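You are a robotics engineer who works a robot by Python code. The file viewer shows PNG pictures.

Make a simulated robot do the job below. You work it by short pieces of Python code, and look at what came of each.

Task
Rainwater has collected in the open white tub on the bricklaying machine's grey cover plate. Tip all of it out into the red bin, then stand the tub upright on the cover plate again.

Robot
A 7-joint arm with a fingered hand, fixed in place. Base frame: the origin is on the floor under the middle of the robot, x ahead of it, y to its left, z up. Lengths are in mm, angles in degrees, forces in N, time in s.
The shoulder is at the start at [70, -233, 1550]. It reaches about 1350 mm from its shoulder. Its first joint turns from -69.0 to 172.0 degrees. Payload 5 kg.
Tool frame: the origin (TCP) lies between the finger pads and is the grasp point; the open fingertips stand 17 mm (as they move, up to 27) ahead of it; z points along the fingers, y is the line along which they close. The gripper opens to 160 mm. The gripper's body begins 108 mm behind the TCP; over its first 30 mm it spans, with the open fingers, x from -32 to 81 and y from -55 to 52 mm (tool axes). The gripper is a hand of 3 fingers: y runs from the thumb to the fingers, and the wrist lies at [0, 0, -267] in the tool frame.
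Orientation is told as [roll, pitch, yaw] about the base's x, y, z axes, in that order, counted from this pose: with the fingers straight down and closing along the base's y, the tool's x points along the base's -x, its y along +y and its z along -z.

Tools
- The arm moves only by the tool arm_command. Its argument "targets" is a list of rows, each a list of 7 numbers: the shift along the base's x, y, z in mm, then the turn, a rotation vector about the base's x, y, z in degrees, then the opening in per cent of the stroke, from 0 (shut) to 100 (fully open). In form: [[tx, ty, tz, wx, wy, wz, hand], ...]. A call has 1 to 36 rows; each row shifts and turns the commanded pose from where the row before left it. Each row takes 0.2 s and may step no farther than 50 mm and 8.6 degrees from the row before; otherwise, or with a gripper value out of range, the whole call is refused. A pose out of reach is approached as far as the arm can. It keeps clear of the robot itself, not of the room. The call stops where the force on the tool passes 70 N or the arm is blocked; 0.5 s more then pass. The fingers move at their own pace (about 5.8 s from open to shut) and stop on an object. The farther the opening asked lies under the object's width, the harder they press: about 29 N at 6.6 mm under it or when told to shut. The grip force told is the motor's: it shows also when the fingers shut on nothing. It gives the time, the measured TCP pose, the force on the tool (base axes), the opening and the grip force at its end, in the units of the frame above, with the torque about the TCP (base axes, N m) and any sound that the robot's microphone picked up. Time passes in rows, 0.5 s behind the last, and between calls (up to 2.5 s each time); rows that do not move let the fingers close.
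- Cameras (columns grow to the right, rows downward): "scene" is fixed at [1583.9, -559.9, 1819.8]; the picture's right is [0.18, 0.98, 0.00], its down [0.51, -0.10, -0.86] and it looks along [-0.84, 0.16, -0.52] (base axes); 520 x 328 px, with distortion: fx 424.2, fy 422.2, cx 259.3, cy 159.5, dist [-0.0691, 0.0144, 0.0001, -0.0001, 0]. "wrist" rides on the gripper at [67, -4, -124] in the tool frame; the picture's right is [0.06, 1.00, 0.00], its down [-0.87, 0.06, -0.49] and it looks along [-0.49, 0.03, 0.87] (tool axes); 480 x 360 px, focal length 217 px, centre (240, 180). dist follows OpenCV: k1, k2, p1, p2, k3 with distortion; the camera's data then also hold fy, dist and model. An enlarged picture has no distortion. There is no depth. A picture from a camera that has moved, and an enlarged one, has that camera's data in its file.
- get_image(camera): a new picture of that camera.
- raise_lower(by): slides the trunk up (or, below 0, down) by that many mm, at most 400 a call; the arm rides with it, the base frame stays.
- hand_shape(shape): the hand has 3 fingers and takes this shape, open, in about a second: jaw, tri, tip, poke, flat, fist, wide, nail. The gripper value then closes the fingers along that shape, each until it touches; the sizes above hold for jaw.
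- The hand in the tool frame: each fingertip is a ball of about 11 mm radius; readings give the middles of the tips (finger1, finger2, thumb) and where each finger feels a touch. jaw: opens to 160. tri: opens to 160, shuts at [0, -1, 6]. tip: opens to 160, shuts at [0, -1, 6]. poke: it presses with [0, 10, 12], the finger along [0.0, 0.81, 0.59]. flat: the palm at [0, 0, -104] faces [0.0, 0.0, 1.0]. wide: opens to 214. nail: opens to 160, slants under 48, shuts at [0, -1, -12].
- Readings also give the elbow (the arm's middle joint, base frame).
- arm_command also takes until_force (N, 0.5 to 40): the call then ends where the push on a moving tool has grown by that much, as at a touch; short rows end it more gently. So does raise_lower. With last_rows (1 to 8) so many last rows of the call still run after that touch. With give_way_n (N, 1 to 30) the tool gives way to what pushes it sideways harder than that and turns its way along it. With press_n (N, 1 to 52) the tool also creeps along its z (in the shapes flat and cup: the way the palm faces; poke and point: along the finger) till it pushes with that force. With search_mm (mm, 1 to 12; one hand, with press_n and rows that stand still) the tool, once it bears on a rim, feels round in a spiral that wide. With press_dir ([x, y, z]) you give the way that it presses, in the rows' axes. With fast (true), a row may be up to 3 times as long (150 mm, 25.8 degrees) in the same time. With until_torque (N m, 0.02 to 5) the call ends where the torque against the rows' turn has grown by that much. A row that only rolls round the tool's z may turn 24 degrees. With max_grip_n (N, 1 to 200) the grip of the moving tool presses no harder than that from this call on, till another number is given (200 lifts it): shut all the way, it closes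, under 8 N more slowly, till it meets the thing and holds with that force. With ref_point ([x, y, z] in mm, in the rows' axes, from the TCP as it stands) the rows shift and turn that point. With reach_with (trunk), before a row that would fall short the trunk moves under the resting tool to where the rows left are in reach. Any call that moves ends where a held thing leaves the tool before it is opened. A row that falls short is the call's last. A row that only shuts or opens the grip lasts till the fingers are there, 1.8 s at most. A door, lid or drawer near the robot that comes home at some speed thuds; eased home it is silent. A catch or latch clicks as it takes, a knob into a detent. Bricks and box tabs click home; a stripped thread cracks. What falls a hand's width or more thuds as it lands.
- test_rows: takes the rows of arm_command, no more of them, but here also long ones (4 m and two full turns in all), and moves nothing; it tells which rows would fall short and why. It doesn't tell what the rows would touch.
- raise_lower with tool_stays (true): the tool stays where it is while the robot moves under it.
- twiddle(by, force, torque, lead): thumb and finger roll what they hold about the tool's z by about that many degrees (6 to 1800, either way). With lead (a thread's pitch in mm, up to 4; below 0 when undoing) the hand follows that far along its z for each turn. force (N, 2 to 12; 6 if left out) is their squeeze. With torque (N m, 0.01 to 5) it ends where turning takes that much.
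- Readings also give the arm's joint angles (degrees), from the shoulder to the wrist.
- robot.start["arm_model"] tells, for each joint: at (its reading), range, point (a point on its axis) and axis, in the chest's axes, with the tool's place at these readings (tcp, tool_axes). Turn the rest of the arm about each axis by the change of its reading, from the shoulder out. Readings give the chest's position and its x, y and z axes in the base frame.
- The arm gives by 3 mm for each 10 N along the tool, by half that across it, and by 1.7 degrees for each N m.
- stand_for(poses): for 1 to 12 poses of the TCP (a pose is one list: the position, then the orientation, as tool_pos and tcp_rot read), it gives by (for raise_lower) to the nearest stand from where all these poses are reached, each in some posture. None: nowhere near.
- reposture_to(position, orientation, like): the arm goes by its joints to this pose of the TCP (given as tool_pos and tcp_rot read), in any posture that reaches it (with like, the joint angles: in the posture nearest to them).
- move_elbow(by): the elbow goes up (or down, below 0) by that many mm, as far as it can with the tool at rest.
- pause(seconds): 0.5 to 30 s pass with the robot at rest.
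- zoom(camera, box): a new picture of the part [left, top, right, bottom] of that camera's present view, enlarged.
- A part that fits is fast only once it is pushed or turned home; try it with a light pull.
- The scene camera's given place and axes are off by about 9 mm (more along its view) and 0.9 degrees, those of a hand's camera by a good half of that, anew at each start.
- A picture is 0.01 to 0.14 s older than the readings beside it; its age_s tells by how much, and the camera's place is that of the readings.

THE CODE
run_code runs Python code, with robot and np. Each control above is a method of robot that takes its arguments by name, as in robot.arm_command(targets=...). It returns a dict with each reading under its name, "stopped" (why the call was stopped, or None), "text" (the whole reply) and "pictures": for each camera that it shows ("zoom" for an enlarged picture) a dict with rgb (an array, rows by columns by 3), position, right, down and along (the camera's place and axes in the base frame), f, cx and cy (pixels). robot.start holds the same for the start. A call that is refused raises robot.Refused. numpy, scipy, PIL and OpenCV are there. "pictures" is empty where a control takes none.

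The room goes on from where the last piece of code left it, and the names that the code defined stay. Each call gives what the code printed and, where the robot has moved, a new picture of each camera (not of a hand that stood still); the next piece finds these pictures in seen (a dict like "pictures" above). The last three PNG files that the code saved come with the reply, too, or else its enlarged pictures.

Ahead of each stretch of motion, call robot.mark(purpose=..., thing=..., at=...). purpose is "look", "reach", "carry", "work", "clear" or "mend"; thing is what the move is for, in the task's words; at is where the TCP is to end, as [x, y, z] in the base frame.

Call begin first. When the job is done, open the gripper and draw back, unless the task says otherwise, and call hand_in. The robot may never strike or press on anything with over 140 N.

Request:
begin()

```text
The code runs in /workdir/runs/start0.
t: 0.0
tool_pos: [693.4, 11.3, 1543.7]
tcp_rot: [0.1, 0.1, 0.0]
contact_force: [-0.2, -0.3, -0.4]
wrist_torque: [-0.01, -0.01, -0.05]
gripper_width: 159.9
grasp_force: 0.0
shape: jaw
fingertips: [[14.4, 90.2, 6.9], [-15.2, 89.7, 7.6], [-0.5, -91.9, 5.0]]
joint angles: [148.6, 10.8, -130.2, 102.9, -51.8, 50.1, 88.5]
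elbow: [383.0, -311.4, 2012.9]
trunk travel left (down, up): [-940.0, 0.0]
chest position: [5.7, -3.5, 1550.0]
chest axes: [[1.0, 0.0004, -0.0039], [-0.0004, 1.0, 0.0021], [0.0039, -0.0021, 1.0]]
at 0 s; pictures: scene, wrist
```

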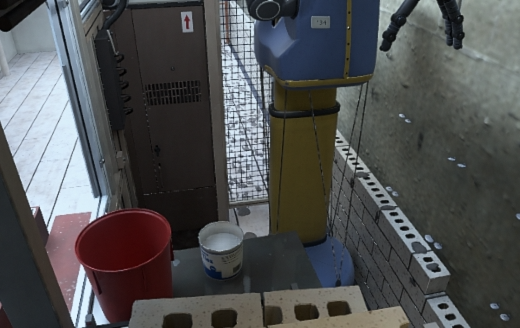

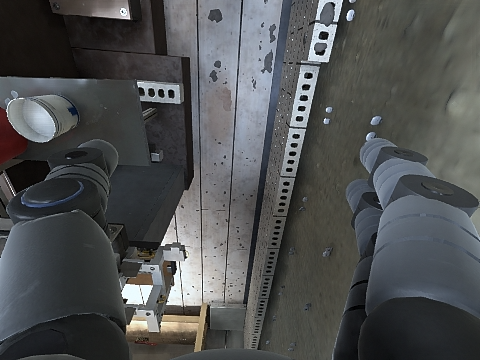

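```python
from PIL import Image
import json
print({k:(v if k not in ('pictures','text') else None) for k,v in robot.start.items()})
for c,p in robot.start['pictures'].items():
    print(c,{k:v for k,v in p.items() if k!='rgb'})
z1=robot.zoom(camera='scene',box=[60,190,280,328])
z2=robot.zoom(camera='scene',box=[180,210,270,290])
z3=robot.zoom(camera='wrist',box=[0,70,120,180])
for i,z in enumerate([z1,z2,z3]):
    p=z['pictures']['zoom']; print({k:v for k,v in p.items() if k!='rgb'},p['rgb'].shape)
    Image.fromarray(p['rgb']).save(f'z{i}.png')
```

```text
{'stopped': None, 'text': None, 't': 0.0, 'tool_pos': [693.4, 11.3, 1543.7], 'tcp_rot': [0.1, 0.1, 0.0], 'contact_force': [-0.2, -0.3, -0.4], 'wrist_torque': [-0.01, -0.01, -0.05], 'gripper_width': 159.9, 'grasp_force': 0.0, 'shape': 'jaw', 'fingertips': [[14.4, 90.2, 6.9], [-15.2, 89.7, 7.6], [-0.5, -91.9, 5.0]], 'joint angles': [148.6, 10.8, -130.2, 102.9, -51.8, 50.1, 88.5], 'elbow': [383.0, -311.4, 2012.9], 'trunk travel left (down, up)': [-940.0, 0.0], 'chest position': [5.7, -3.5, 1550.0], 'chest axes': [[1.0, 0.0004, -0.0039], [-0.0004, 1.0, 0.0021], [0.0039, -0.0021, 1.0]], 'pictures': None, 'arm_model': {'at': [148.58, 10.79, -130.16, 102.86, -51.85, 50.15, 88.53], 'range': [[-66.0, 170.0], [-23.0, 147.0], [-147.0, 147.0], [2.0, 144.0], [-84.0, 84.0], [-115.0, 115.0], [-172.0, 172.0]], 'point': [[63.9, -142.0, 1.1], [63.9, -229.9, 1.3], [149.7, -261.1, 142.9], [373.3, -305.7, 465.4], [608.0, 21.5, 326.9], [680.7, 19.5, 267.0], [681.0, 19.3, 212.0]], 'axis': [[0.0, -1.0, 0.0021], [0.8554, -0.0011, -0.518], [0.5088, -0.1854, 0.8407], [-0.5912, 0.6346, 0.4978], [0.6353, -0.0137, 0.7721], [0.0255, 0.9997, -0.0032], [0.0068, -0.0034, -1.0]], 'slides': [False, False, False, False, False, False, False], 'tcp': [682.5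, 18.6, 0.3], 'tool_axes': [[-1.0, -0.0002, -0.0068], [-0.0002, 1.0, -0.0034], [0.0068, -0.0034, -1.0]]}}
scene {'position': array([1583.9, -559.9, 1819.8]), 'right': array([0.1848, 0.9828, 0.    ]), 'down': array([ 0.507 , -0.0953, -0.8566]), 'along': array([-0.8419,  0.1583, -0.5159]), 'f': 424.2, 'cx': 259.3, 'cy': 159.5, 'fy': 422.2, 'dist': array([-0.0691,  0.0144,  0.0001, -0.0001,  0.    ]), 'model': 'radial', 'age_s': 0.033}
wrist {'position': array([ 628.9,    9.2, 1668.3]), 'right': array([-6.31e-02,  9.98e-01,  6.00e-04]), 'down': array([0.8697, 0.0546, 0.4905]), 'along': array([ 0.4894,  0.0315, -0.8715]), 'f': 217.2, 'cx': 240.0, 'cy': 180.0, 'age_s': 0.044}
{'position': array([1583.9, -559.9, 1819.8]), 'right': array([0.1848, 0.9828, 0.    ]), 'down': array([ 0.507 , -0.0953, -0.8566]), 'along': array([-0.8419,  0.1583, -0.5159]), 'f': 971.2, 'cx': 469.9, 'cy': -70.2, 'age_s': 0.033} (327, 520, 3)
{'position': array([1583.9, -559.9, 1819.8]), 'right': array([0.1848, 0.9828, 0.    ]), 'down': array([ 0.507 , -0.0953, -0.8566]), 'along': array([-0.8419,  0.1583, -0.5159]), 'f': 1704.8, 'cx': 399.0, 'cy': -204.4, 'age_s': 0.033} (327, 520, 3)
{'position': array([ 628.9,    9.2, 1668.3]), 'right': array([-6.31e-02,  9.98e-01,  6.00e-04]), 'down': array([0.8697, 0.0546, 0.4905]), 'along': array([ 0.4894,  0.0315, -0.8715]), 'f': 710.7, 'cx': 785.5, 'cy': 360.0, 'age_s': 0.044} (360, 480, 3)
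at 0 s; pictures: z0.png, z1.png, z2.png
```

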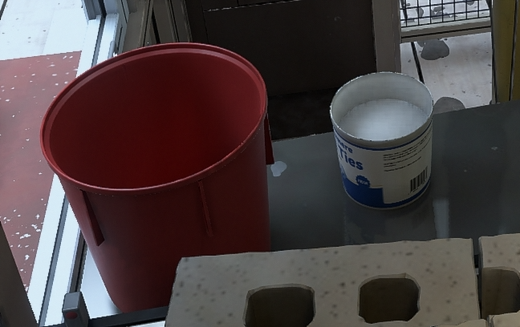

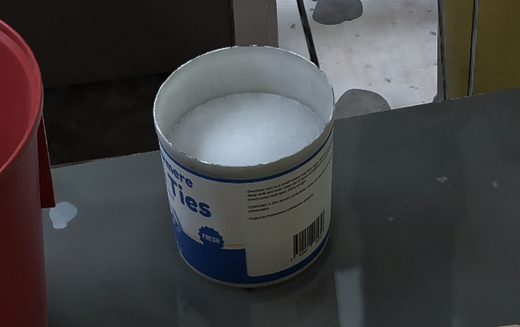

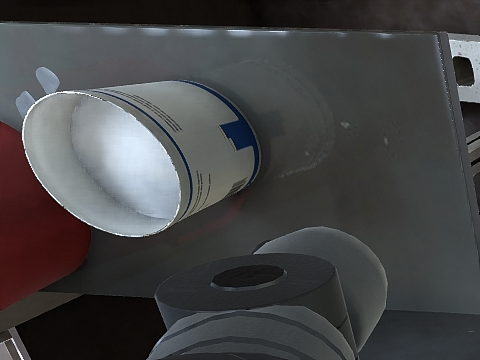

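```python
import cv2
def zoom(cam,box,name=None,up=1):
    p=robot.zoom(camera=cam,box=box)['pictures']['zoom']
    if name:
        im=Image.fromarray(p['rgb'])
        if up!=1: im=im.resize((int(im.width*up),int(im.height*up)),Image.LANCZOS)
        im.save(name)
    return p
def mosaic(cam,W,H,n=3):
    rows=[]
    for j in range(n):
        r=[]
        for i in range(n):
            p=zoom(cam,[i*W/n,j*H/n,(i+1)*W/n,(j+1)*H/n]); r.append(cv2.resize(p['rgb'],(W,H)))
        rows.append(np.hstack(r))
    return np.vstack(rows)
def bright(a,g=0.7): return (255*(a/255.)**g).astype(np.uint8)
Image.fromarray(bright(mosaic('scene',520,328))).save('ms.png')
Image.fromarray(bright(mosaic('wrist',480,360))).save('mw.png')
```

```text
at 0 s; pictures: ms.png, mw.png
```

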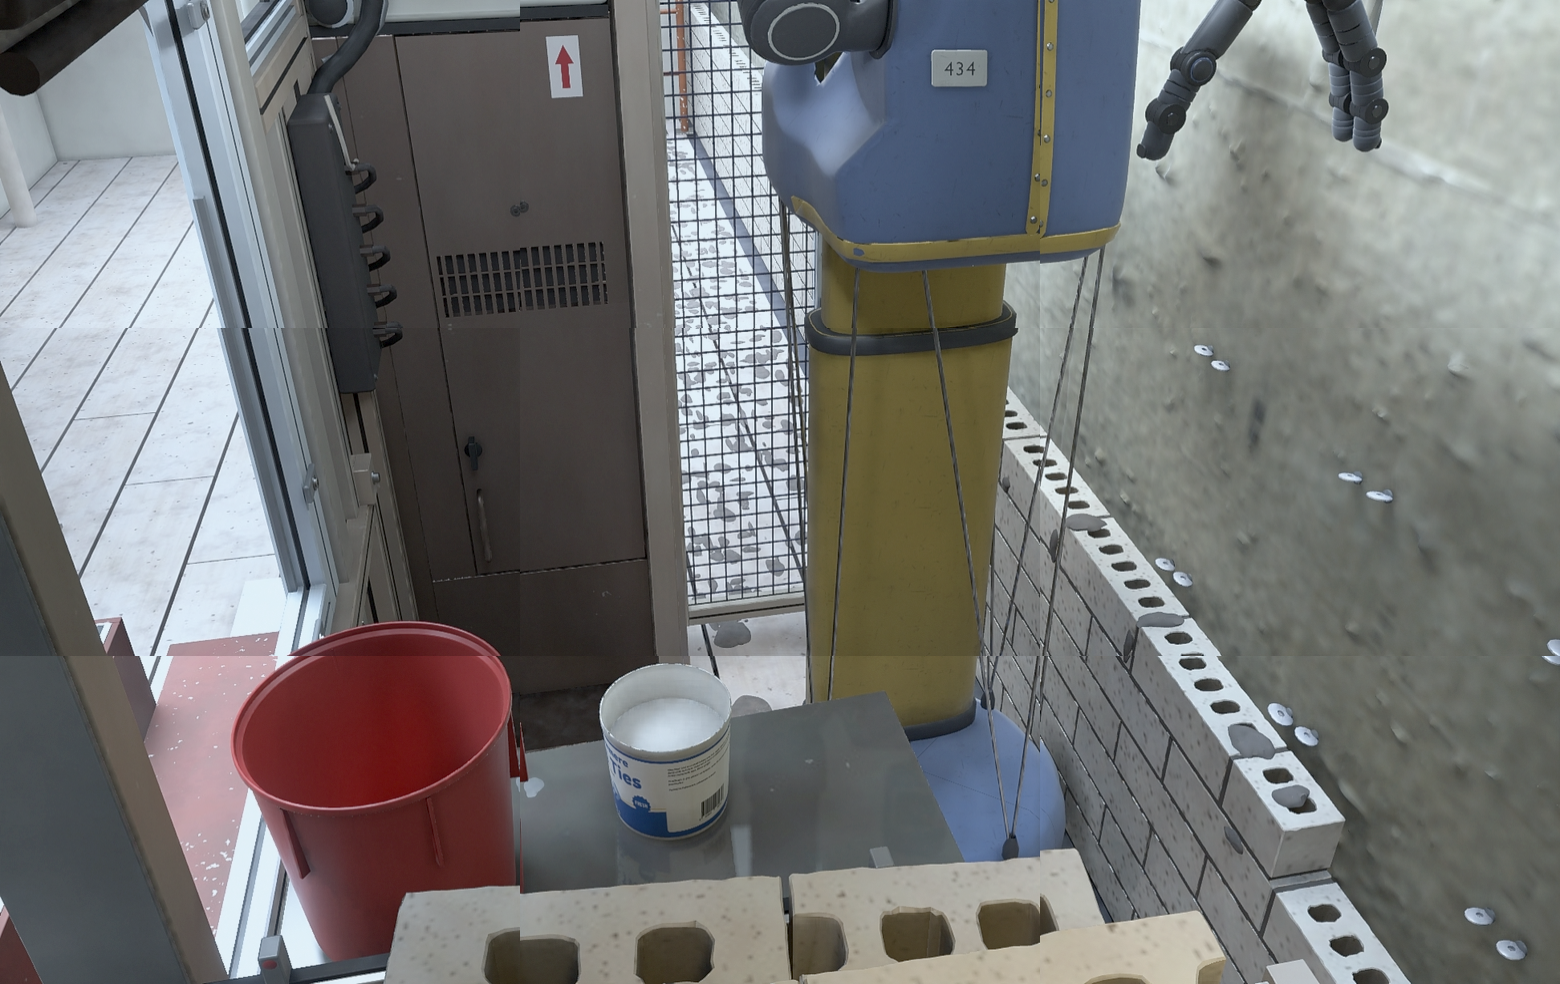

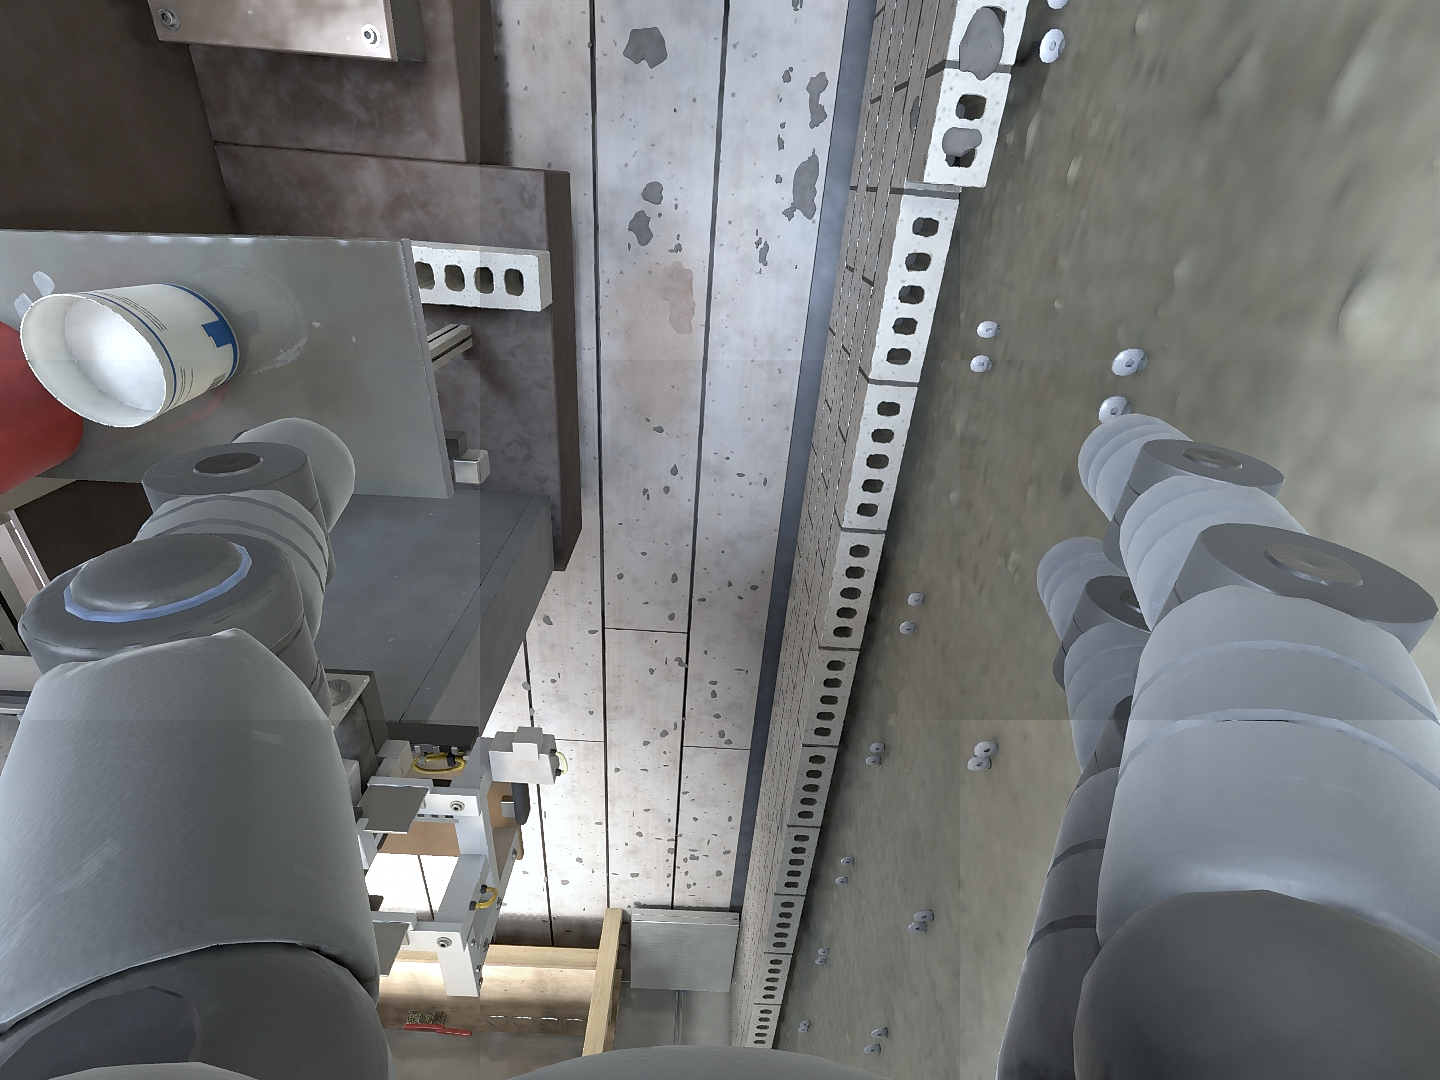

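```python
from PIL import ImageDraw
def grid(p,name,up=2.5,step=20,g=0.7,pts=None):
    im=Image.fromarray(bright(p['rgb'],g)); im=im.resize((int(im.width*up),int(im.height*up)),Image.LANCZOS)
    d=ImageDraw.Draw(im)
    H,W=p['rgb'].shape[:2]
    if step:
        for x in range(0,W,step):
            for y in range(0,H,step):
                d.ellipse([x*up-1,y*up-1,x*up+1,y*up+1],fill=(0,255,0))
        for x in range(0,W,step*2): d.text((x*up,0),str(x),fill=(255,255,0))
        for y in range(0,H,step*2): d.text((0,y*up),str(y),fill=(255,255,0))
    if pts is not None:
        for q in pts: d.ellipse([q[0]*up-1.5,q[1]*up-1.5,q[0]*up+1.5,q[1]*up+1.5],fill=(255,0,255))
    im.save(name)
S_tub=zoom('scene',[180,210,270,290]); W_tub=zoom('wrist',[0,80,90,150]); S_bin=zoom('scene',[65,195,190,328])
grid(S_tub,'a.png');grid(W_tub,'b.png');grid(S_bin,'c.png')
for p in (S_tub,W_tub,S_bin): print(p['f'],p['cx'],p['cy'],p['rgb'].shape)
```

```text
1704.8 399.0 -204.4 (327, 520, 3)
1116.8 1234.3 514.3 (360, 480, 3)
1008.1 579.0 -85.1 (327, 520, 3)
at 0 s; pictures: a.png, b.png, c.png
```

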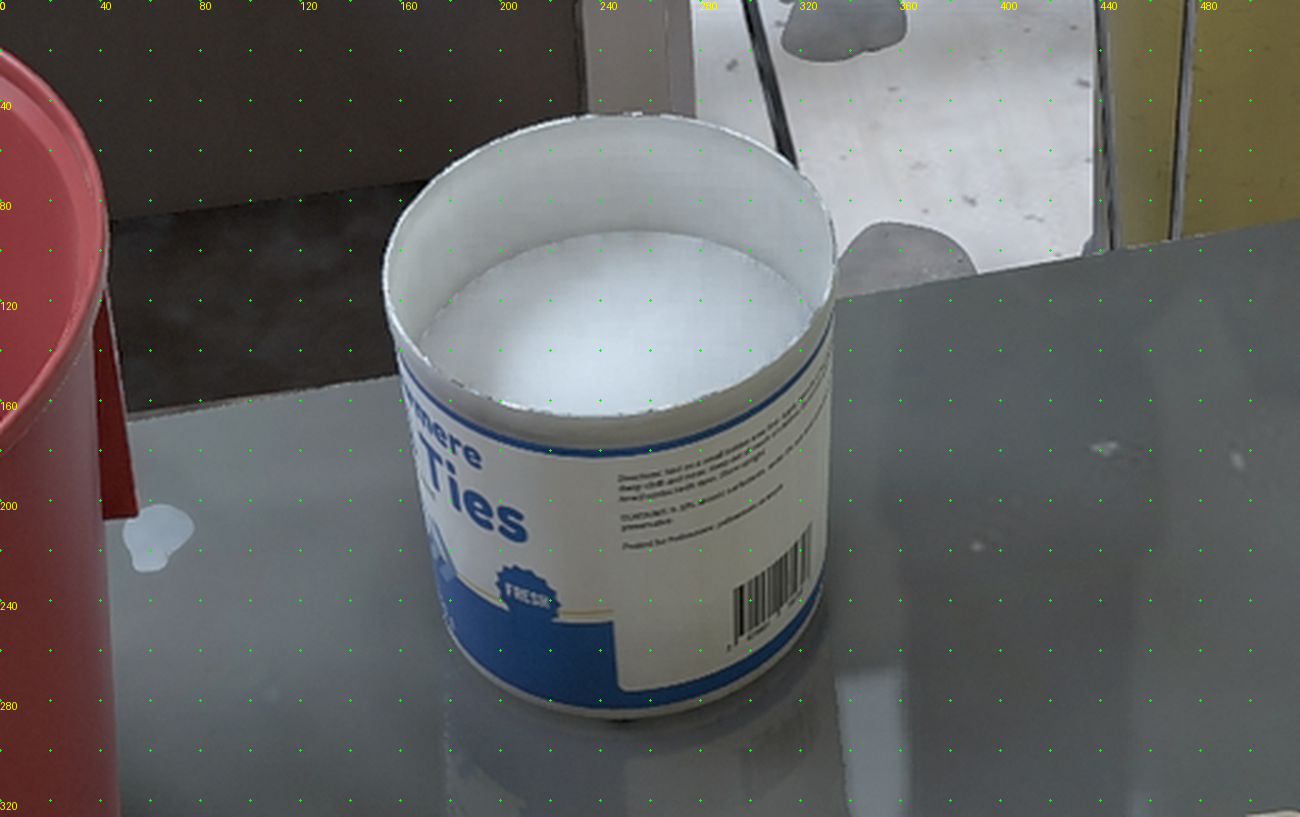

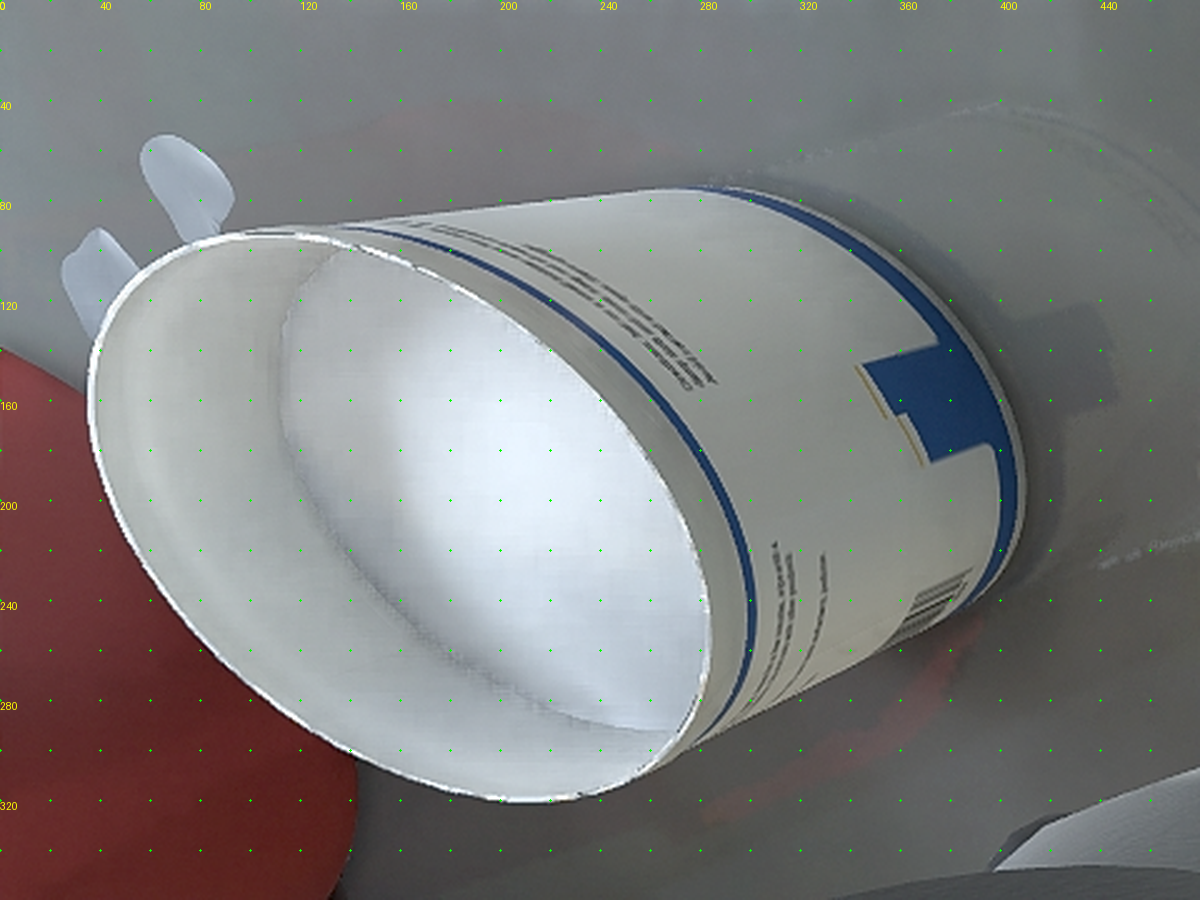

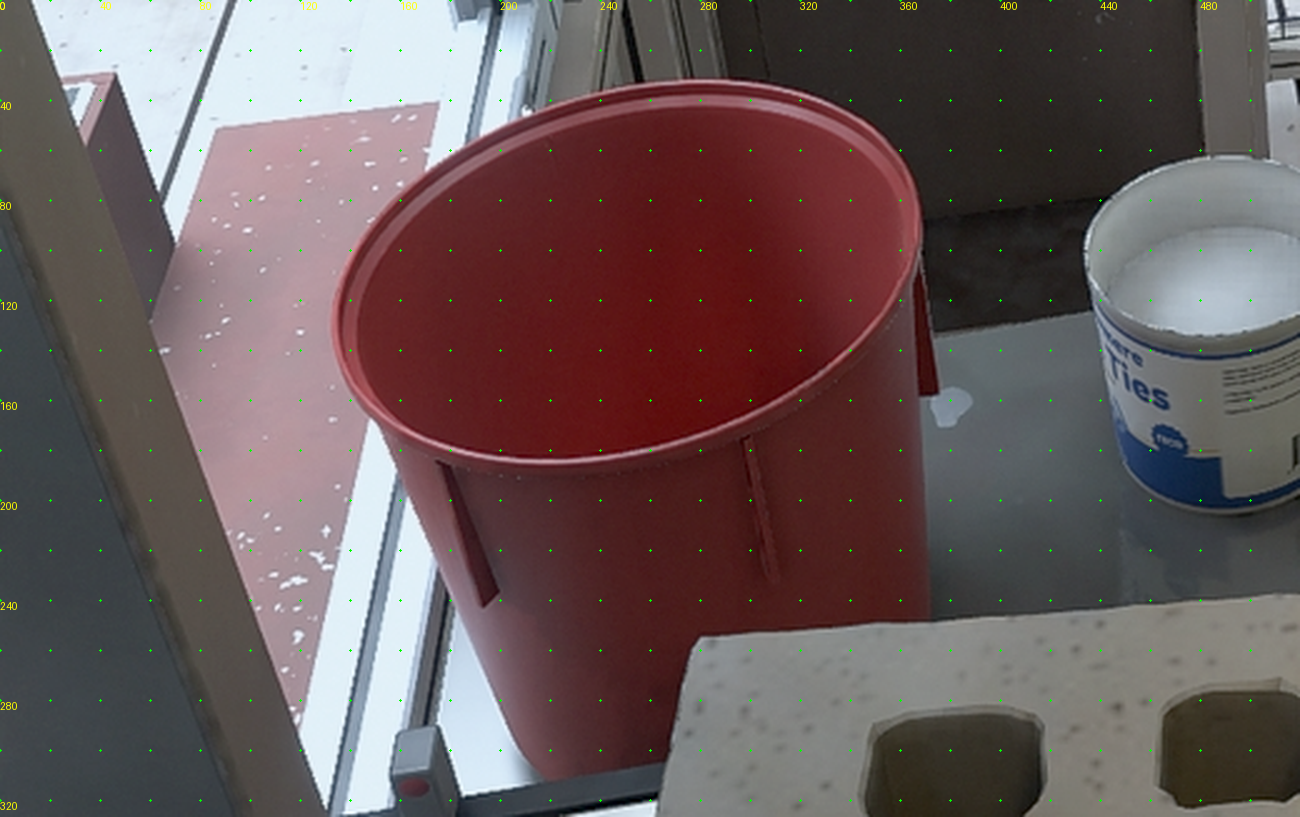

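```python
from scipy.optimize import least_squares
from scipy.spatial.transform import Rotation as Rot
def ray(p,u,v):
    d=p['along']+p['right']*(u-p['cx'])/p['f']+p['down']*(v-p['cy'])/p['f']; return d/np.linalg.norm(d)
def onz(p,u,v,z):
    d=ray(p,u,v); return p['position']+d*(z-p['position'][2])/d[2]
def proj(p,X):
    X=np.atleast_2d(X)-p['position']; a=X@p['along']
    return np.c_[p['cx']+p['f']*(X@p['right'])/a,p['cy']+p['f']*(X@p['down'])/a]
def circ(p,pts,z):
    P=np.array([onz(p,u,v,z) for u,v in pts])[:,:2]
    r=least_squares(lambda c:np.linalg.norm(P-c[:2],axis=1)-c[2],[*P.mean(0),50]); return r.x.round(1),np.abs(r.fun).max().round(1)
def tri(p,a,q,b):
    d1=ray(p,*a);d2=ray(q,*b)
    t=np.linalg.lstsq(np.c_[d1,-d2],q['position']-p['position'],rcond=None)[0]
    A=p['position']+t[0]*d1;B=q['position']+t[1]*d2
    return ((A+B)/2).round(1),np.linalg.norm(A-B).round(1)
srim=np.array([(637,114),(540,124),(450,166),(398,225),(385,280),(405,342),(460,385),(530,409),(605,416),(700,402),(780,360),(825,300),(835,250),(815,190),(770,148),(700,121)])/2.5
wrim=np.array([(280,234),(200,243),(135,280),(98,340),(91,410),(110,500),(165,600),(250,690),(350,752),(450,790),(530,801),(620,785),(680,735),(709,640),(690,540),(640,445),(560,360),(460,290),(370,252)])/2.5
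sbot=np.array([(455,648),(500,685),(560,711),(625,718),(700,707),(760,677),(810,625)])/2.5
wbot=np.array([(800,204),(880,250),(950,312),(1000,385),(1025,470),(1018,540),(990,588)])/2.5
swat=np.array([(425,335),(460,288),(520,250),(620,231),(700,239),(770,268),(812,310)])/2.5
wwat=np.array([(330,258),(290,305),(279,380),(295,470),(350,565),(420,635),(500,688),(580,720),(660,731)])/2.5
brim=np.array([(710,80),(600,91),(500,125),(410,185),(350,255),(331,325),(350,390),(410,443),(480,465),(570,470),(680,452),(780,410),(860,350),(910,280),(922,220),(900,155),(850,112),(790,88)])/2.5
for nm,a,b in (('rim',srim,wrim),('bot',sbot,wbot),('wat',swat,wwat)):
    print(nm)
    for z in range(780,1060,20): print(z,circ(S_tub,a,z),circ(W_tub,b,z))
for z in range(950,1300,50): print(z,circ(S_bin,brim,z))
```

```text
rim
780 (array([ 394.2, -479.1,   82.2]), np.float64(1.2)) (array([ 907.7, -823.2,   89.2]), np.float64(1.4))
800 (array([ 417.1, -480.7,   80.6]), np.float64(1.1)) (array([ 901.4, -804.5,   87.2]), np.float64(1.4))
820 (array([ 440. , -482.2,   79. ]), np.float64(1.1)) (array([ 895.1, -785.7,   85.2]), np.float64(1.3))
840 (array([ 462.9, -483.8,   77.4]), np.float64(1.1)) (array([ 888.8, -767. ,   83.2]), np.float64(1.3))
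860 (array([ 485.7, -485.3,   75.9]), np.float64(1.1)) (array([ 882.6, -748.2,   81.2]), np.float64(1.3))
880 (array([ 508.6, -486.9,   74.3]), np.float64(1.0)) (array([ 876.3, -729.5,   79.2]), np.float64(1.2))
900 (array([ 531.5, -488.4,   72.7]), np.float64(1.0)) (array([ 870. , -710.8,   77.2]), np.float64(1.2))
920 (array([ 554.4, -490. ,   71.1]), np.float64(1.0)) (array([ 863.7, -692. ,   75.1]), np.float64(1.2))
940 (array([ 577.3, -491.5,   69.5]), np.float64(1.0)) (array([ 857.5, -673.3,   73.1]), np.float64(1.2))
960 (array([ 600.2, -493.1,   68. ]), np.float64(1.0)) (array([ 851.2, -654.5,   71.1]), np.float64(1.1))
980 (array([ 623. , -494.6,   66.4]), np.float64(0.9)) (array([ 844.9, -635.8,   69.1]), np.float64(1.1))
1000 (array([ 645.9, -496.2,   64.8]), np.float64(0.9)) (array([ 838.6, -617.1,   67.1]), np.float64(1.1))
1020 (array([ 668.8, -497.8,   63.2]), np.float64(0.9)) (array([ 832.3, -598.3,   65.1]), np.float64(1.0))
1040 (array([ 691.7, -499.3,   61.6]), np.float64(0.9)) (array([ 826.1, -579.6,   63.1]), np.float64(1.0))
bot
780 (array([ 549.4, -488.7,   65.1]), np.float64(0.7)) (array([ 863.3, -687.8,   67.1]), np.float64(0.5))
800 (array([ 569.3, -490.1,   63.9]), np.float64(0.7)) (array([ 858. , -672.1,   65.6]), np.float64(0.5))
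820 (array([ 589.2, -491.5,   62.6]), np.float64(0.7)) (array([ 852.7, -656.4,   64.1]), np.float64(0.5))
840 (array([ 609.1, -492.8,   61.4]), np.float64(0.7)) (array([ 847.5, -640.7,   62.6]), np.float64(0.5))
860 (array([ 629. , -494.2,   60.1]), np.float64(0.6)) (array([ 842.2, -625. ,   61.1]), np.float64(0.5))
880 (array([ 648.9, -495.6,   58.9]), np.float64(0.6)) (array([ 836.9, -609.3,   59.6]), np.float64(0.5))
900 (array([ 668.8, -497. ,   57.6]), np.float64(0.6)) (array([ 831.6, -593.6,   58.1]), np.float64(0.4))
920 (array([ 688.7, -498.3,   56.4]), np.float64(0.6)) (array([ 826.3, -577.9,   56.6]), np.float64(0.4))
940 (array([ 708.6, -499.7,   55.1]), np.float64(0.6)) (array([ 821.1, -562.2,   55.1]), np.float64(0.4))
960 (array([ 728.5, -501.1,   53.8]), np.float64(0.6)) (array([ 815.8, -546.5,   53.5]), np.float64(0.4))
980 (array([ 748.4, -502.4,   52.6]), np.float64(0.6)) (array([ 810.5, -530.8,   52. ]), np.float64(0.4))
1000 (array([ 768.3, -503.8,   51.3]), np.float64(0.5)) (array([ 805.2, -515.1,   50.5]), np.float64(0.4))
1020 (array([ 788.2, -505.2,   50.1]), np.float64(0.5)) (array([ 800. , -499.5,   49. ]), np.float64(0.4))
1040 (array([ 808.1, -506.5,   48.8]), np.float64(0.5)) (array([ 794.7, -483.8,   47.5]), np.float64(0.4))
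wat
780 (array([ 451.8, -482.8,   72.8]), np.float64(1.1)) (array([ 891.3, -771.7,   78.2]), np.float64(1.0))
800 (array([ 473.6, -484.3,   71.4]), np.float64(1.1)) (array([ 885.4, -754.1,   76.5]), np.float64(1.0))
820 (array([ 495.4, -485.8,   70. ]), np.float64(1.1)) (array([ 879.5, -736.5,   74.7]), np.float64(0.9))
840 (array([ 517.1, -487.3,   68.6]), np.float64(1.1)) (array([ 873.6, -718.9,   72.9]), np.float64(0.9))
860 (array([ 538.9, -488.8,   67.2]), np.float64(1.1)) (array([ 867.7, -701.3,   71.2]), np.float64(0.9))
880 (array([ 560.7, -490.3,   65.8]), np.float64(1.0)) (array([ 861.8, -683.8,   69.4]), np.float64(0.9))
900 (array([ 582.5, -491.7,   64.4]), np.float64(1.0)) (array([ 855.9, -666.2,   67.7]), np.float64(0.8))
920 (array([ 604.2, -493.2,   63. ]), np.float64(1.0)) (array([ 850. , -648.6,   65.9]), np.float64(0.8))
940 (array([ 626. , -494.7,   61.6]), np.float64(1.0)) (array([ 844.1, -631. ,   64.1]), np.float64(0.8))
960 (array([ 647.8, -496.2,   60.2]), np.float64(0.9)) (array([ 838.2, -613.4,   62.4]), np.float64(0.8))
980 (array([ 669.6, -497.7,   58.8]), np.float64(0.9)) (array([ 832.2, -595.9,   60.6]), np.float64(0.8))
1000 (array([ 691.3, -499.1,   57.4]), np.float64(0.9)) (array([ 826.3, -578.3,   58.8]), np.float64(0.7))
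1020 (array([ 713.1, -500.6,   56. ]), np.float64(0.9)) (array([ 820.4, -560.7,   57.1]), np.float64(0.7))
1040 (array([ 734.9, -502.1,   54.6]), np.float64(0.9)) (array([ 814.5, -543.1,   55.3]), np.float64(0.7))
950 (array([ 543.9, -787.5,  146.1]), np.float64(1.5))
1000 (array([ 603.7, -774.4,  137.7]), np.float64(1.4))
1050 (array([ 663.5, -761.3,  129.3]), np.float64(1.3))
1100 (array([ 723.3, -748.2,  120.9]), np.float64(1.2))
1150 (array([ 783.1, -735.1,  112.5]), np.float64(1.1))
1200 (array([ 842.8, -722.1,  104.1]), np.float64(1.1))
1250 (array([ 902.6, -709. ,   95.7]), np.float64(1.0))
at 0 s; pictures: none, as the robot has not moved
```

```python
W_bin=zoom('wrist',[0,100,100,190]); grid(W_bin,'a.png')
W_pl=zoom('wrist',[0,60,200,260]); grid(W_pl,'b.png')
S_pl=zoom('scene',[60,170,420,328]); grid(S_pl,'c.png')
```

```text
at 0 s; pictures: a.png, b.png, c.png
```

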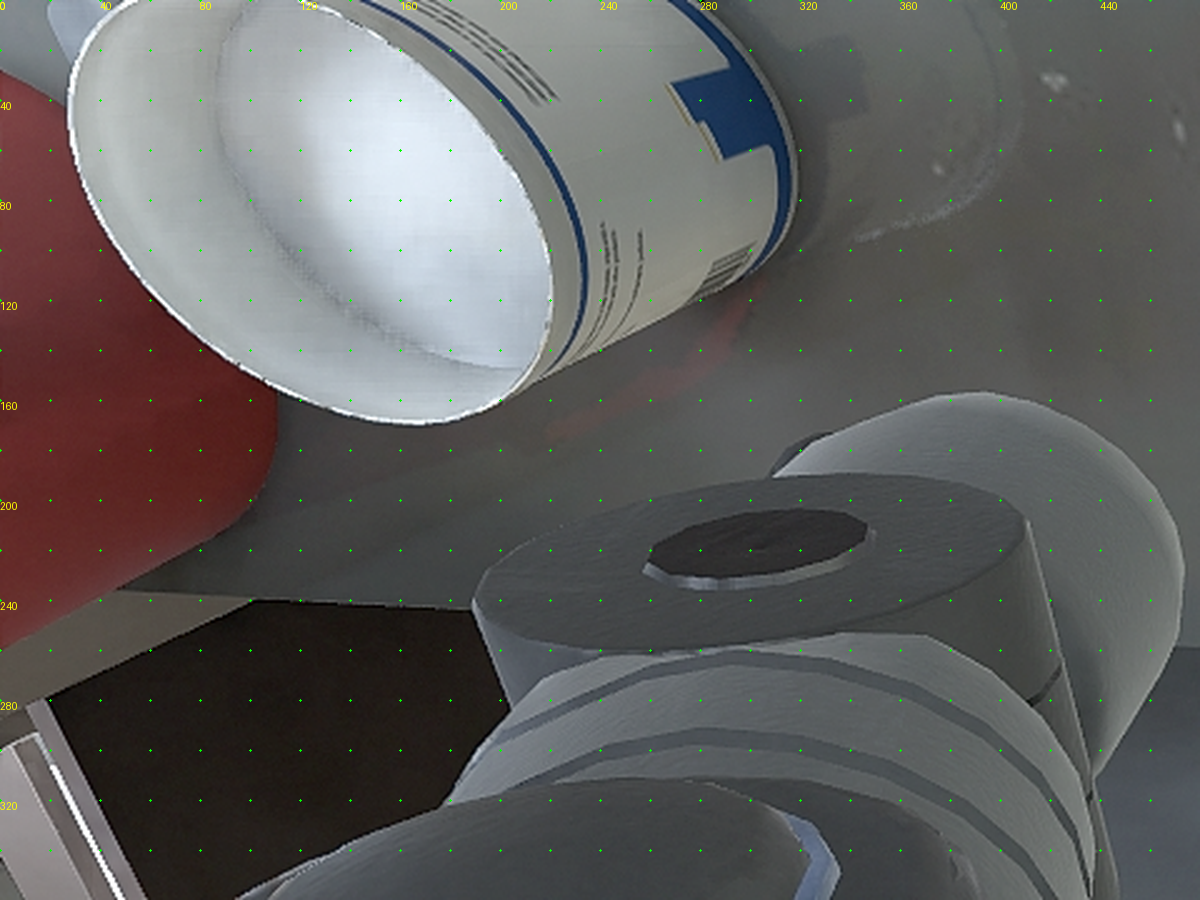

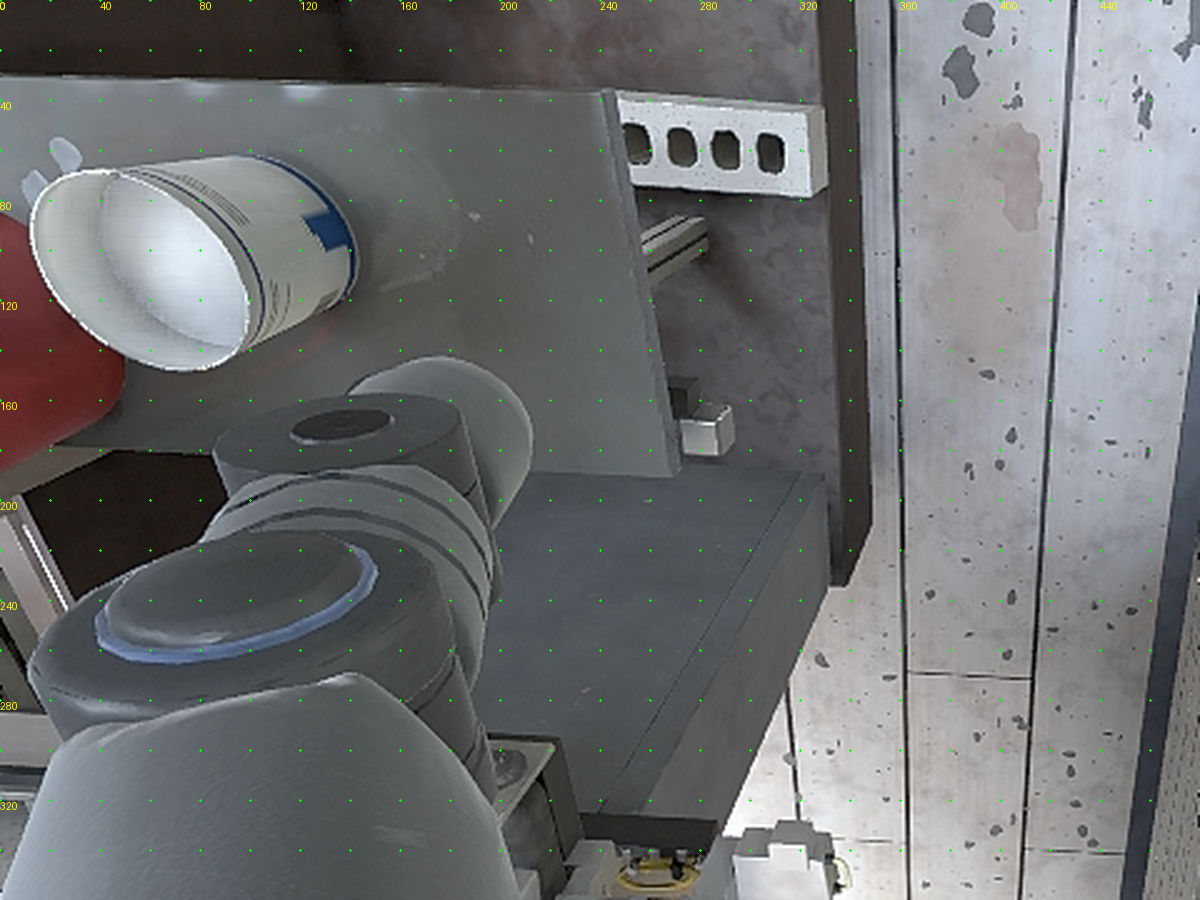

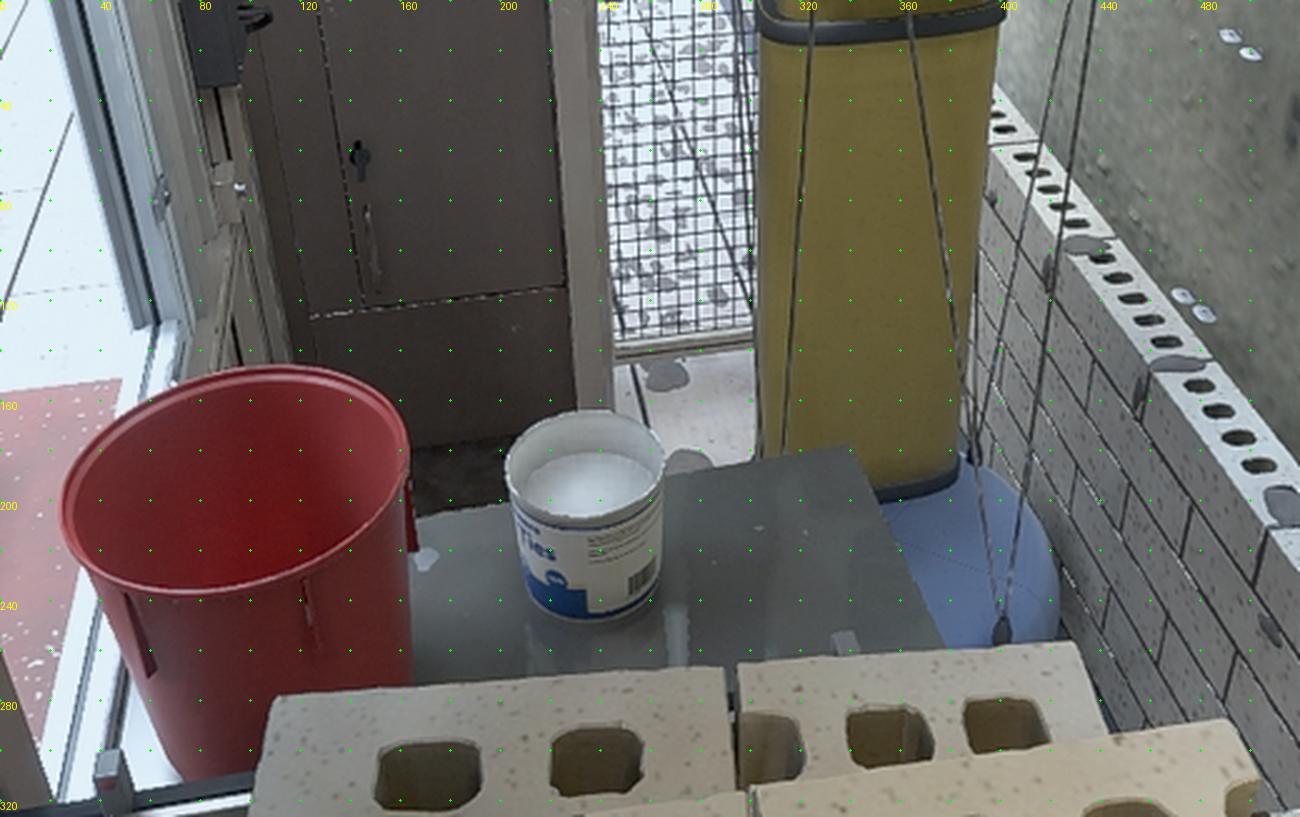

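```python
f=lambda *a: np.array(a)/2.5
print('corner',tri(S_pl,f(850,447),W_pl,f(603,90)))
print('spot',tri(S_pl,f(759,527),W_pl,f(474,216)),tri(S_pl,f(806,533),W_pl,f(531,239)))
for q in [(603,90),(668,477),(0,75),(55,445),(210,453)]: print(q,onz(W_pl,*f(*q),1020).round())
bb=np.array([(277,400),(276,440),(266,480),(245,515)])/2.5
print(np.array([onz(W_bin,*q,1020) for q in bb]).round())
print('scene foot',onz(S_bin,*f(540,778),1020),onz(S_bin,*f(520,750),1020))
# silhouettes: planes tangent to cone
def tang(p,a,b):
    n=np.cross(ray(p,*f(*a)),ray(p,*f(*b))); return p['position'],n/np.linalg.norm(n)
pl=[tang(S_bin,(385,440),(515,740)),tang(S_bin,(915,400),(930,615)),tang(W_bin,(0,648),(215,537)),tang(W_bin,(0,70),(68,105))]
for z in range(1180,1320,20):
    c,_=circ(S_bin,brim,z)
    print(z,c,[[round(abs((np.r_[c[:2],h]-o)@n)) for o,n in pl] for h in (1020,z)], [round(np.linalg.norm(onz(W_bin,*q,1020)[:2]-c[:2])) for q in bb])
```

```text
corner (array([ 696.3, -281.1, 1020.2]), np.float64(13.8))
spot (array([ 775.8, -373.6, 1024.5]), np.float64(12.1)) (array([ 788. , -340.3, 1024.4]), np.float64(12.1))
(603, 90) [ 700. -275. 1020.]
(668, 477) [ 959. -273. 1020.]
(0, 75) [ 714. -634. 1020.]
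(55, 445) [ 961. -710. 1020.]
(210, 453) [ 960. -601. 1020.]
[[ 892. -634. 1020.]
 [ 906. -639. 1020.]
 [ 919. -648. 1020.]
 [ 932. -660. 1020.]]
scene foot [ 918.7151992 -778.5102    1020.       ] [ 904.47240753 -787.371843   1020.        ]
1180 [ 818.9 -727.3  107.5] [[89, 90, 133, 38], [102, 99, 141, 135]] [119, 124, 128, 132]
1200 [ 842.8 -722.1  104.1] [[84, 86, 109, 53], [99, 96, 119, 161]] [101, 104, 107, 109]
1220 [ 866.8 -716.8  100.8] [[80, 82, 86, 67], [96, 93, 96, 188]] [87, 87, 87, 87]
1240 [ 890.7 -711.6   97.4] [[75, 77, 62, 81], [92, 90, 73, 214]] [78, 74, 70, 66]
1260 [ 914.6 -706.4   94.1] [[70, 73, 38, 96], [89, 87, 51, 240]] [76, 68, 59, 50]
1280 [ 938.5 -701.1   90.7] [[65, 69, 15, 110], [86, 84, 28, 267]] [82, 70, 56, 42]
1300 [ 962.4 -695.9   87.3] [[61, 65, 9, 124], [83, 81, 6, 293]] [94, 80, 64, 47]
at 0 s; pictures: none, as the robot has not moved
```

```python
AM=robot.start['arm_model']
R0=np.diag([-1.,1,-1])
def R_of(rpy): return Rot.from_euler('xyz',rpy,degrees=True).as_matrix()@R0
def rpy_of(R): return Rot.from_matrix(R@R0.T).as_euler('xyz',degrees=True)
def side(az,tilt):
    a,t=np.radians([az,tilt]); z=np.array([np.cos(a)*np.cos(t),np.sin(a)*np.cos(t),-np.sin(t)])
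    y=np.array([np.sin(a),-np.cos(a),0]); return np.c_[np.cross(y,z),y,z]
CH=np.array(robot.start['chest position']); CA=np.array(robot.start['chest axes']).T
def fk(q,ch=None):
    ch=CH if ch is None else ch
    R=np.eye(3);t=np.zeros(3);pts=[]
    for i in range(7):
        p=np.array(AM['point'][i]);a=np.array(AM['axis'][i]);a=a/np.linalg.norm(a)
        pts.append(R@p+t)
        Ri=Rot.from_rotvec(a*np.radians(q[i]-AM['at'][i])).as_matrix()
        t=R@(p-Ri@p)+t;R=R@Ri
    return CA@(R@np.array(AM['tcp'])+t)+ch, CA@R@np.array(AM['tool_axes']).T, np.array(pts)@CA.T+ch
lo,hi=np.array(AM['range']).T
def ik(P,R,q0,ch=None):
    def res(q):
        p,r,_=fk(q,ch); return np.r_[p-P,5*np.degrees(Rot.from_matrix(r@R.T).as_rotvec()),0.05*(q-q0)]
    s=least_squares(res,np.clip(q0,lo+.1,hi-.1),bounds=(lo,hi)); return s.x,np.linalg.norm(s.fun[:6])
TUB=np.array([795,-502,1021.]);BIN=np.array([871,-713,1222.])
P0=np.array(robot.start['tool_pos']);Rs=R_of(robot.start['tcp_rot'])
def rows_of(poses,P,R):
    rows=[]
    for p,r,g in poses:
        rows.append([*(p-P),*np.degrees(Rot.from_matrix(r@R.T).as_rotvec()),g]);P,R=p,r
    return [[float(v) for v in r] for r in rows]
def slerp(A,B,s): return Rot.from_rotvec(s*Rot.from_matrix(B@A.T).as_rotvec()).as_matrix()@A
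np.set_printoptions(suppress=True,linewidth=160,precision=1)
for az,sg in ((-10,1),(-30,1),(-50,1),(-50,-1),(-70,-1)):
    Rg=side(az,10); G=TUB+[0,0,60]; h=np.array([np.cos(np.radians(az)),np.sin(np.radians(az)),0]); d=sg*Rg[:,1]
    PP=BIN-90*d+[0,0,105]
    roll=lambda th: Rot.from_rotvec(h*np.radians(sg*th)).as_matrix()@Rg
    way=[(G-130*Rg[:,2],Rg,100),(G,Rg,100),(G+[0,0,245],Rg,100),(PP,Rg,100),(PP,roll(60),100),(PP+40*d,roll(125),100)]
    print('==',az,sg); q=np.array(AM['at']);p,r=P0,Rs
    for P,R,_ in way:
        for s in np.linspace(0,1,9)[1:]: q,e=ik(p+(P-p)*s,slerp(r,R,s),q)
        p,r=P,R; print(P,q,round(e,1),fk(q)[2][3])
    print(robot.test_rows(targets=rows_of(way,P0,Rs))['text'])
```

```text
== -10 1
[ 668.9 -479.8 1103.6] [  89.9   50.7 -147.   123.2  -84.  -115.   -50. ] 17.6 [ 441.6 -654.7 1518.1]
[ 795. -502. 1081.] [  88.6   40.4 -147.   107.5  -84.  -107.4  -42.8] 51.9 [ 510.3 -581.2 1508.4]
[ 795. -502. 1326.] [ 116.2   48.2 -147.   127.7  -84.   -92.5  -57.8] 65.7 [ 433.7 -638.1 1694. ]
[ 886.6 -624.4 1327. ] [ 111.6   46.3 -147.   111.4  -84.   -92.9  -54.2] 137.1 [ 456.  -625.2 1669.3]
[ 886.6 -624.4 1327. ] [ 107.2   47.1 -147.   108.9  -84.  -105.4   11.6] 158.1 [ 459.  -630.4 1638.2]
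[ 879.7 -663.8 1327. ] [ 103.    48.7 -147.   101.   -84.  -115.    84.2] 142.9 [ 453.  -641.8 1606.2]
would fall short: row 1, 2, 3, 4, 5 (row 1: joint 3, 5 at its end (1 is at the shoulder); short by 274.0 mm and 72.0 degrees; another posture of the arm reaches the last pose; with reach_with the robot looks for a place from which the rows are in reach)
fingertips at the last pose, as now bent (base frame): [[896.0, -623.0, 1247.0], [895.0, -599.0, 1264.0], [875.0, -714.0, 1404.0]]
== -30 1
[ 684.1 -438.  1103.6] [  80.7   55.2 -127.   124.7  -48.  -108.4  -95. ] 0.2 [ 406.7 -677.5 1472.3]
[ 795. -502. 1081.] [  93.4   43.1 -144.7  109.6  -57.9  -93.1  -71. ] 0.0 [ 495.8 -601.2 1545. ]
[ 795. -502. 1326.] [ 101.7   65.1 -117.4  126.2  -61.3  -85.7 -102.3] 0.1 [ 334.7 -728.6 1587.6]
[ 916.  -635.1 1327. ] [ 115.    67.  -141.8  107.8    4.6  -64.4 -156.5] 0.0 [ 301.1 -741.  1625.5]
[ 916.  -635.1 1327. ] [ 104.8   72.2 -135.   106.7   28.2  -53.  -119.9] 0.0 [ 267.1 -760.  1575. ]
[ 896.  -669.7 1327. ] [  92.    72.7 -129.7  102.7   53.8  -47.3  -72.5] 0.0 [ 265.7 -760.8 1533.2]
would fall short: row 1, 2, 3, 4, 5 (row 1: joint 3, 5 at its end (1 is at the shoulder); short by 240.0 mm and 60.0 degrees; another posture of the arm reaches the last pose; with reach_with the robot looks for a place from which the rows are in reach)
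fingertips at the last pose, as now bent (base frame): [[924.0, -637.0, 1247.0], [932.0, -614.0, 1264.0], [874.0, -715.0, 1404.0]]
== -50 1
[ 712.7 -403.9 1103.6] [ 103.2   28.1 -147.   115.8  -84.   -55.1  -31.5] 128.1 [ 568.9 -479.4 1634.9]
[ 795. -502. 1081.] [  96.4   31.9 -147.   102.2  -84.   -66.   -36.6] 68.6 [ 557.9 -512.6 1573.4]
[ 795. -502. 1326.] [ 123.2   39.8 -147.   118.6  -84.   -56.8  -50.4] 74.7 [ 459.4 -576.9 1767.3]
[ 939.9 -655.1 1327. ] [ 115.7   40.8 -147.    94.4  -70.2  -61.9  -69.8] 0.0 [ 478.8 -584.5 1712.3]
[ 939.9 -655.1 1327. ] [ 116.7   52.1 -147.   100.5  -33.1  -74.3  -49. ] 0.0 [ 406.5 -664.  1684.5]
[ 909.3 -680.9 1327. ] [ 100.5   56.9 -147.    96.7   73.   -77.8  -79.3] 0.0 [ 393.9 -692.7 1578.2]
would fall short: row 1, 2, 3, 4, 5 (row 1: joint 3, 5 at its end (1 is at the shoulder); short by 227.0 mm and 53.0 degrees; another posture of the arm reaches the last pose; with reach_with the robot looks for a place from which the rows are in reach)
fingertips at the last pose, as now bent (base frame): [[946.0, -660.0, 1247.0], [961.0, -640.0, 1264.0], [872.0, -716.0, 1404.0]]
== -50 -1
[ 712.7 -403.9 1103.6] [ 103.2   28.1 -147.   115.8  -84.   -55.1  -31.5] 128.1 [ 568.9 -479.4 1634.9]
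[ 795. -502. 1081.] [  96.4   31.9 -147.   102.2  -84.   -66.   -36.6] 68.6 [ 557.9 -512.6 1573.4]
[ 795. -502. 1326.] [ 123.2   39.8 -147.   118.6  -84.   -56.8  -50.4] 74.7 [ 459.4 -576.9 1767.3]
[ 802.1 -770.9 1327. ] [ 124.9   72.5 -147.   109.5  -32.6  -76.  -122.7] 0.5 [ 242.4 -762.8 1632.5]
[ 802.1 -770.9 1327. ] [  73.5   69.9  -81.6  102.   -82.3  -92.  -152.3] 0.1 [ 290.3 -747.8 1491. ]
[ 832.7 -745.1 1327. ] [ 109.7   50.4 -147.    94.8  -84.   -83.1 -172. ] 55.6 [ 432.7 -652.7 1646.9]
would fall short: row 1, 2, 3, 4, 5, 6 (row 1: joint 3, 5 at its end (1 is at the shoulder); short by 227.0 mm and 53.0 degrees; another posture of the arm reaches the last pose; with reach_with the robot looks for a place from which the rows are in reach)
fingertips at the last pose, as now bent (base frame): [[887.0, -710.0, 1394.0], [865.0, -722.0, 1411.0], [794.0, -781.0, 1254.0]]
== -70 -1
[ 751.2 -381.7 1103.6] [ 104.5   14.5 -147.   102.5  -84.   -23.1  -21.4] 134.7 [ 609.3 -353.4 1657. ]
[ 795. -502. 1081.] [  97.8   24.6 -147.    92.4  -84.   -39.4  -31.6] 103.0 [ 588.5 -448.2 1589.6]
[ 795. -502. 1326.] [ 123.8   30.7 -147.   108.4  -84.   -31.6  -42.9] 123.5 [ 497.5 -502.6 1798.3]
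[ 786.4 -743.8 1327. ] [ 120.4   53.2 -147.   101.   -84.   -59.2  -59.5] 55.8 [ 390.  -670.9 1701.8]
[ 786.4 -743.8 1327. ] [ 118.2   50.6 -147.    95.5  -84.   -56.4 -118.2] 97.0 [ 413.  -654.2 1698.5]
[ 824.  -730.1 1327. ] [ 110.7   44.9 -147.    87.8  -84.   -63.6 -172. ] 124.4 [ 467.1 -614.8 1666.7]
would fall short: row 1, 2, 3, 4, 5, 6 (row 1: joint 3, 5 at its end (1 is at the shoulder); short by 257.0 mm and 56.0 degrees; another posture of the arm reaches the last pose; with reach_with the robot looks for a place from which the rows are in reach)
fingertips at the last pose, as now bent (base frame): [[886.0, -716.0, 1394.0], [861.0, -719.0, 1411.0], [775.0, -751.0, 1254.0]]
at 0 s; pictures: scene, wrist
```

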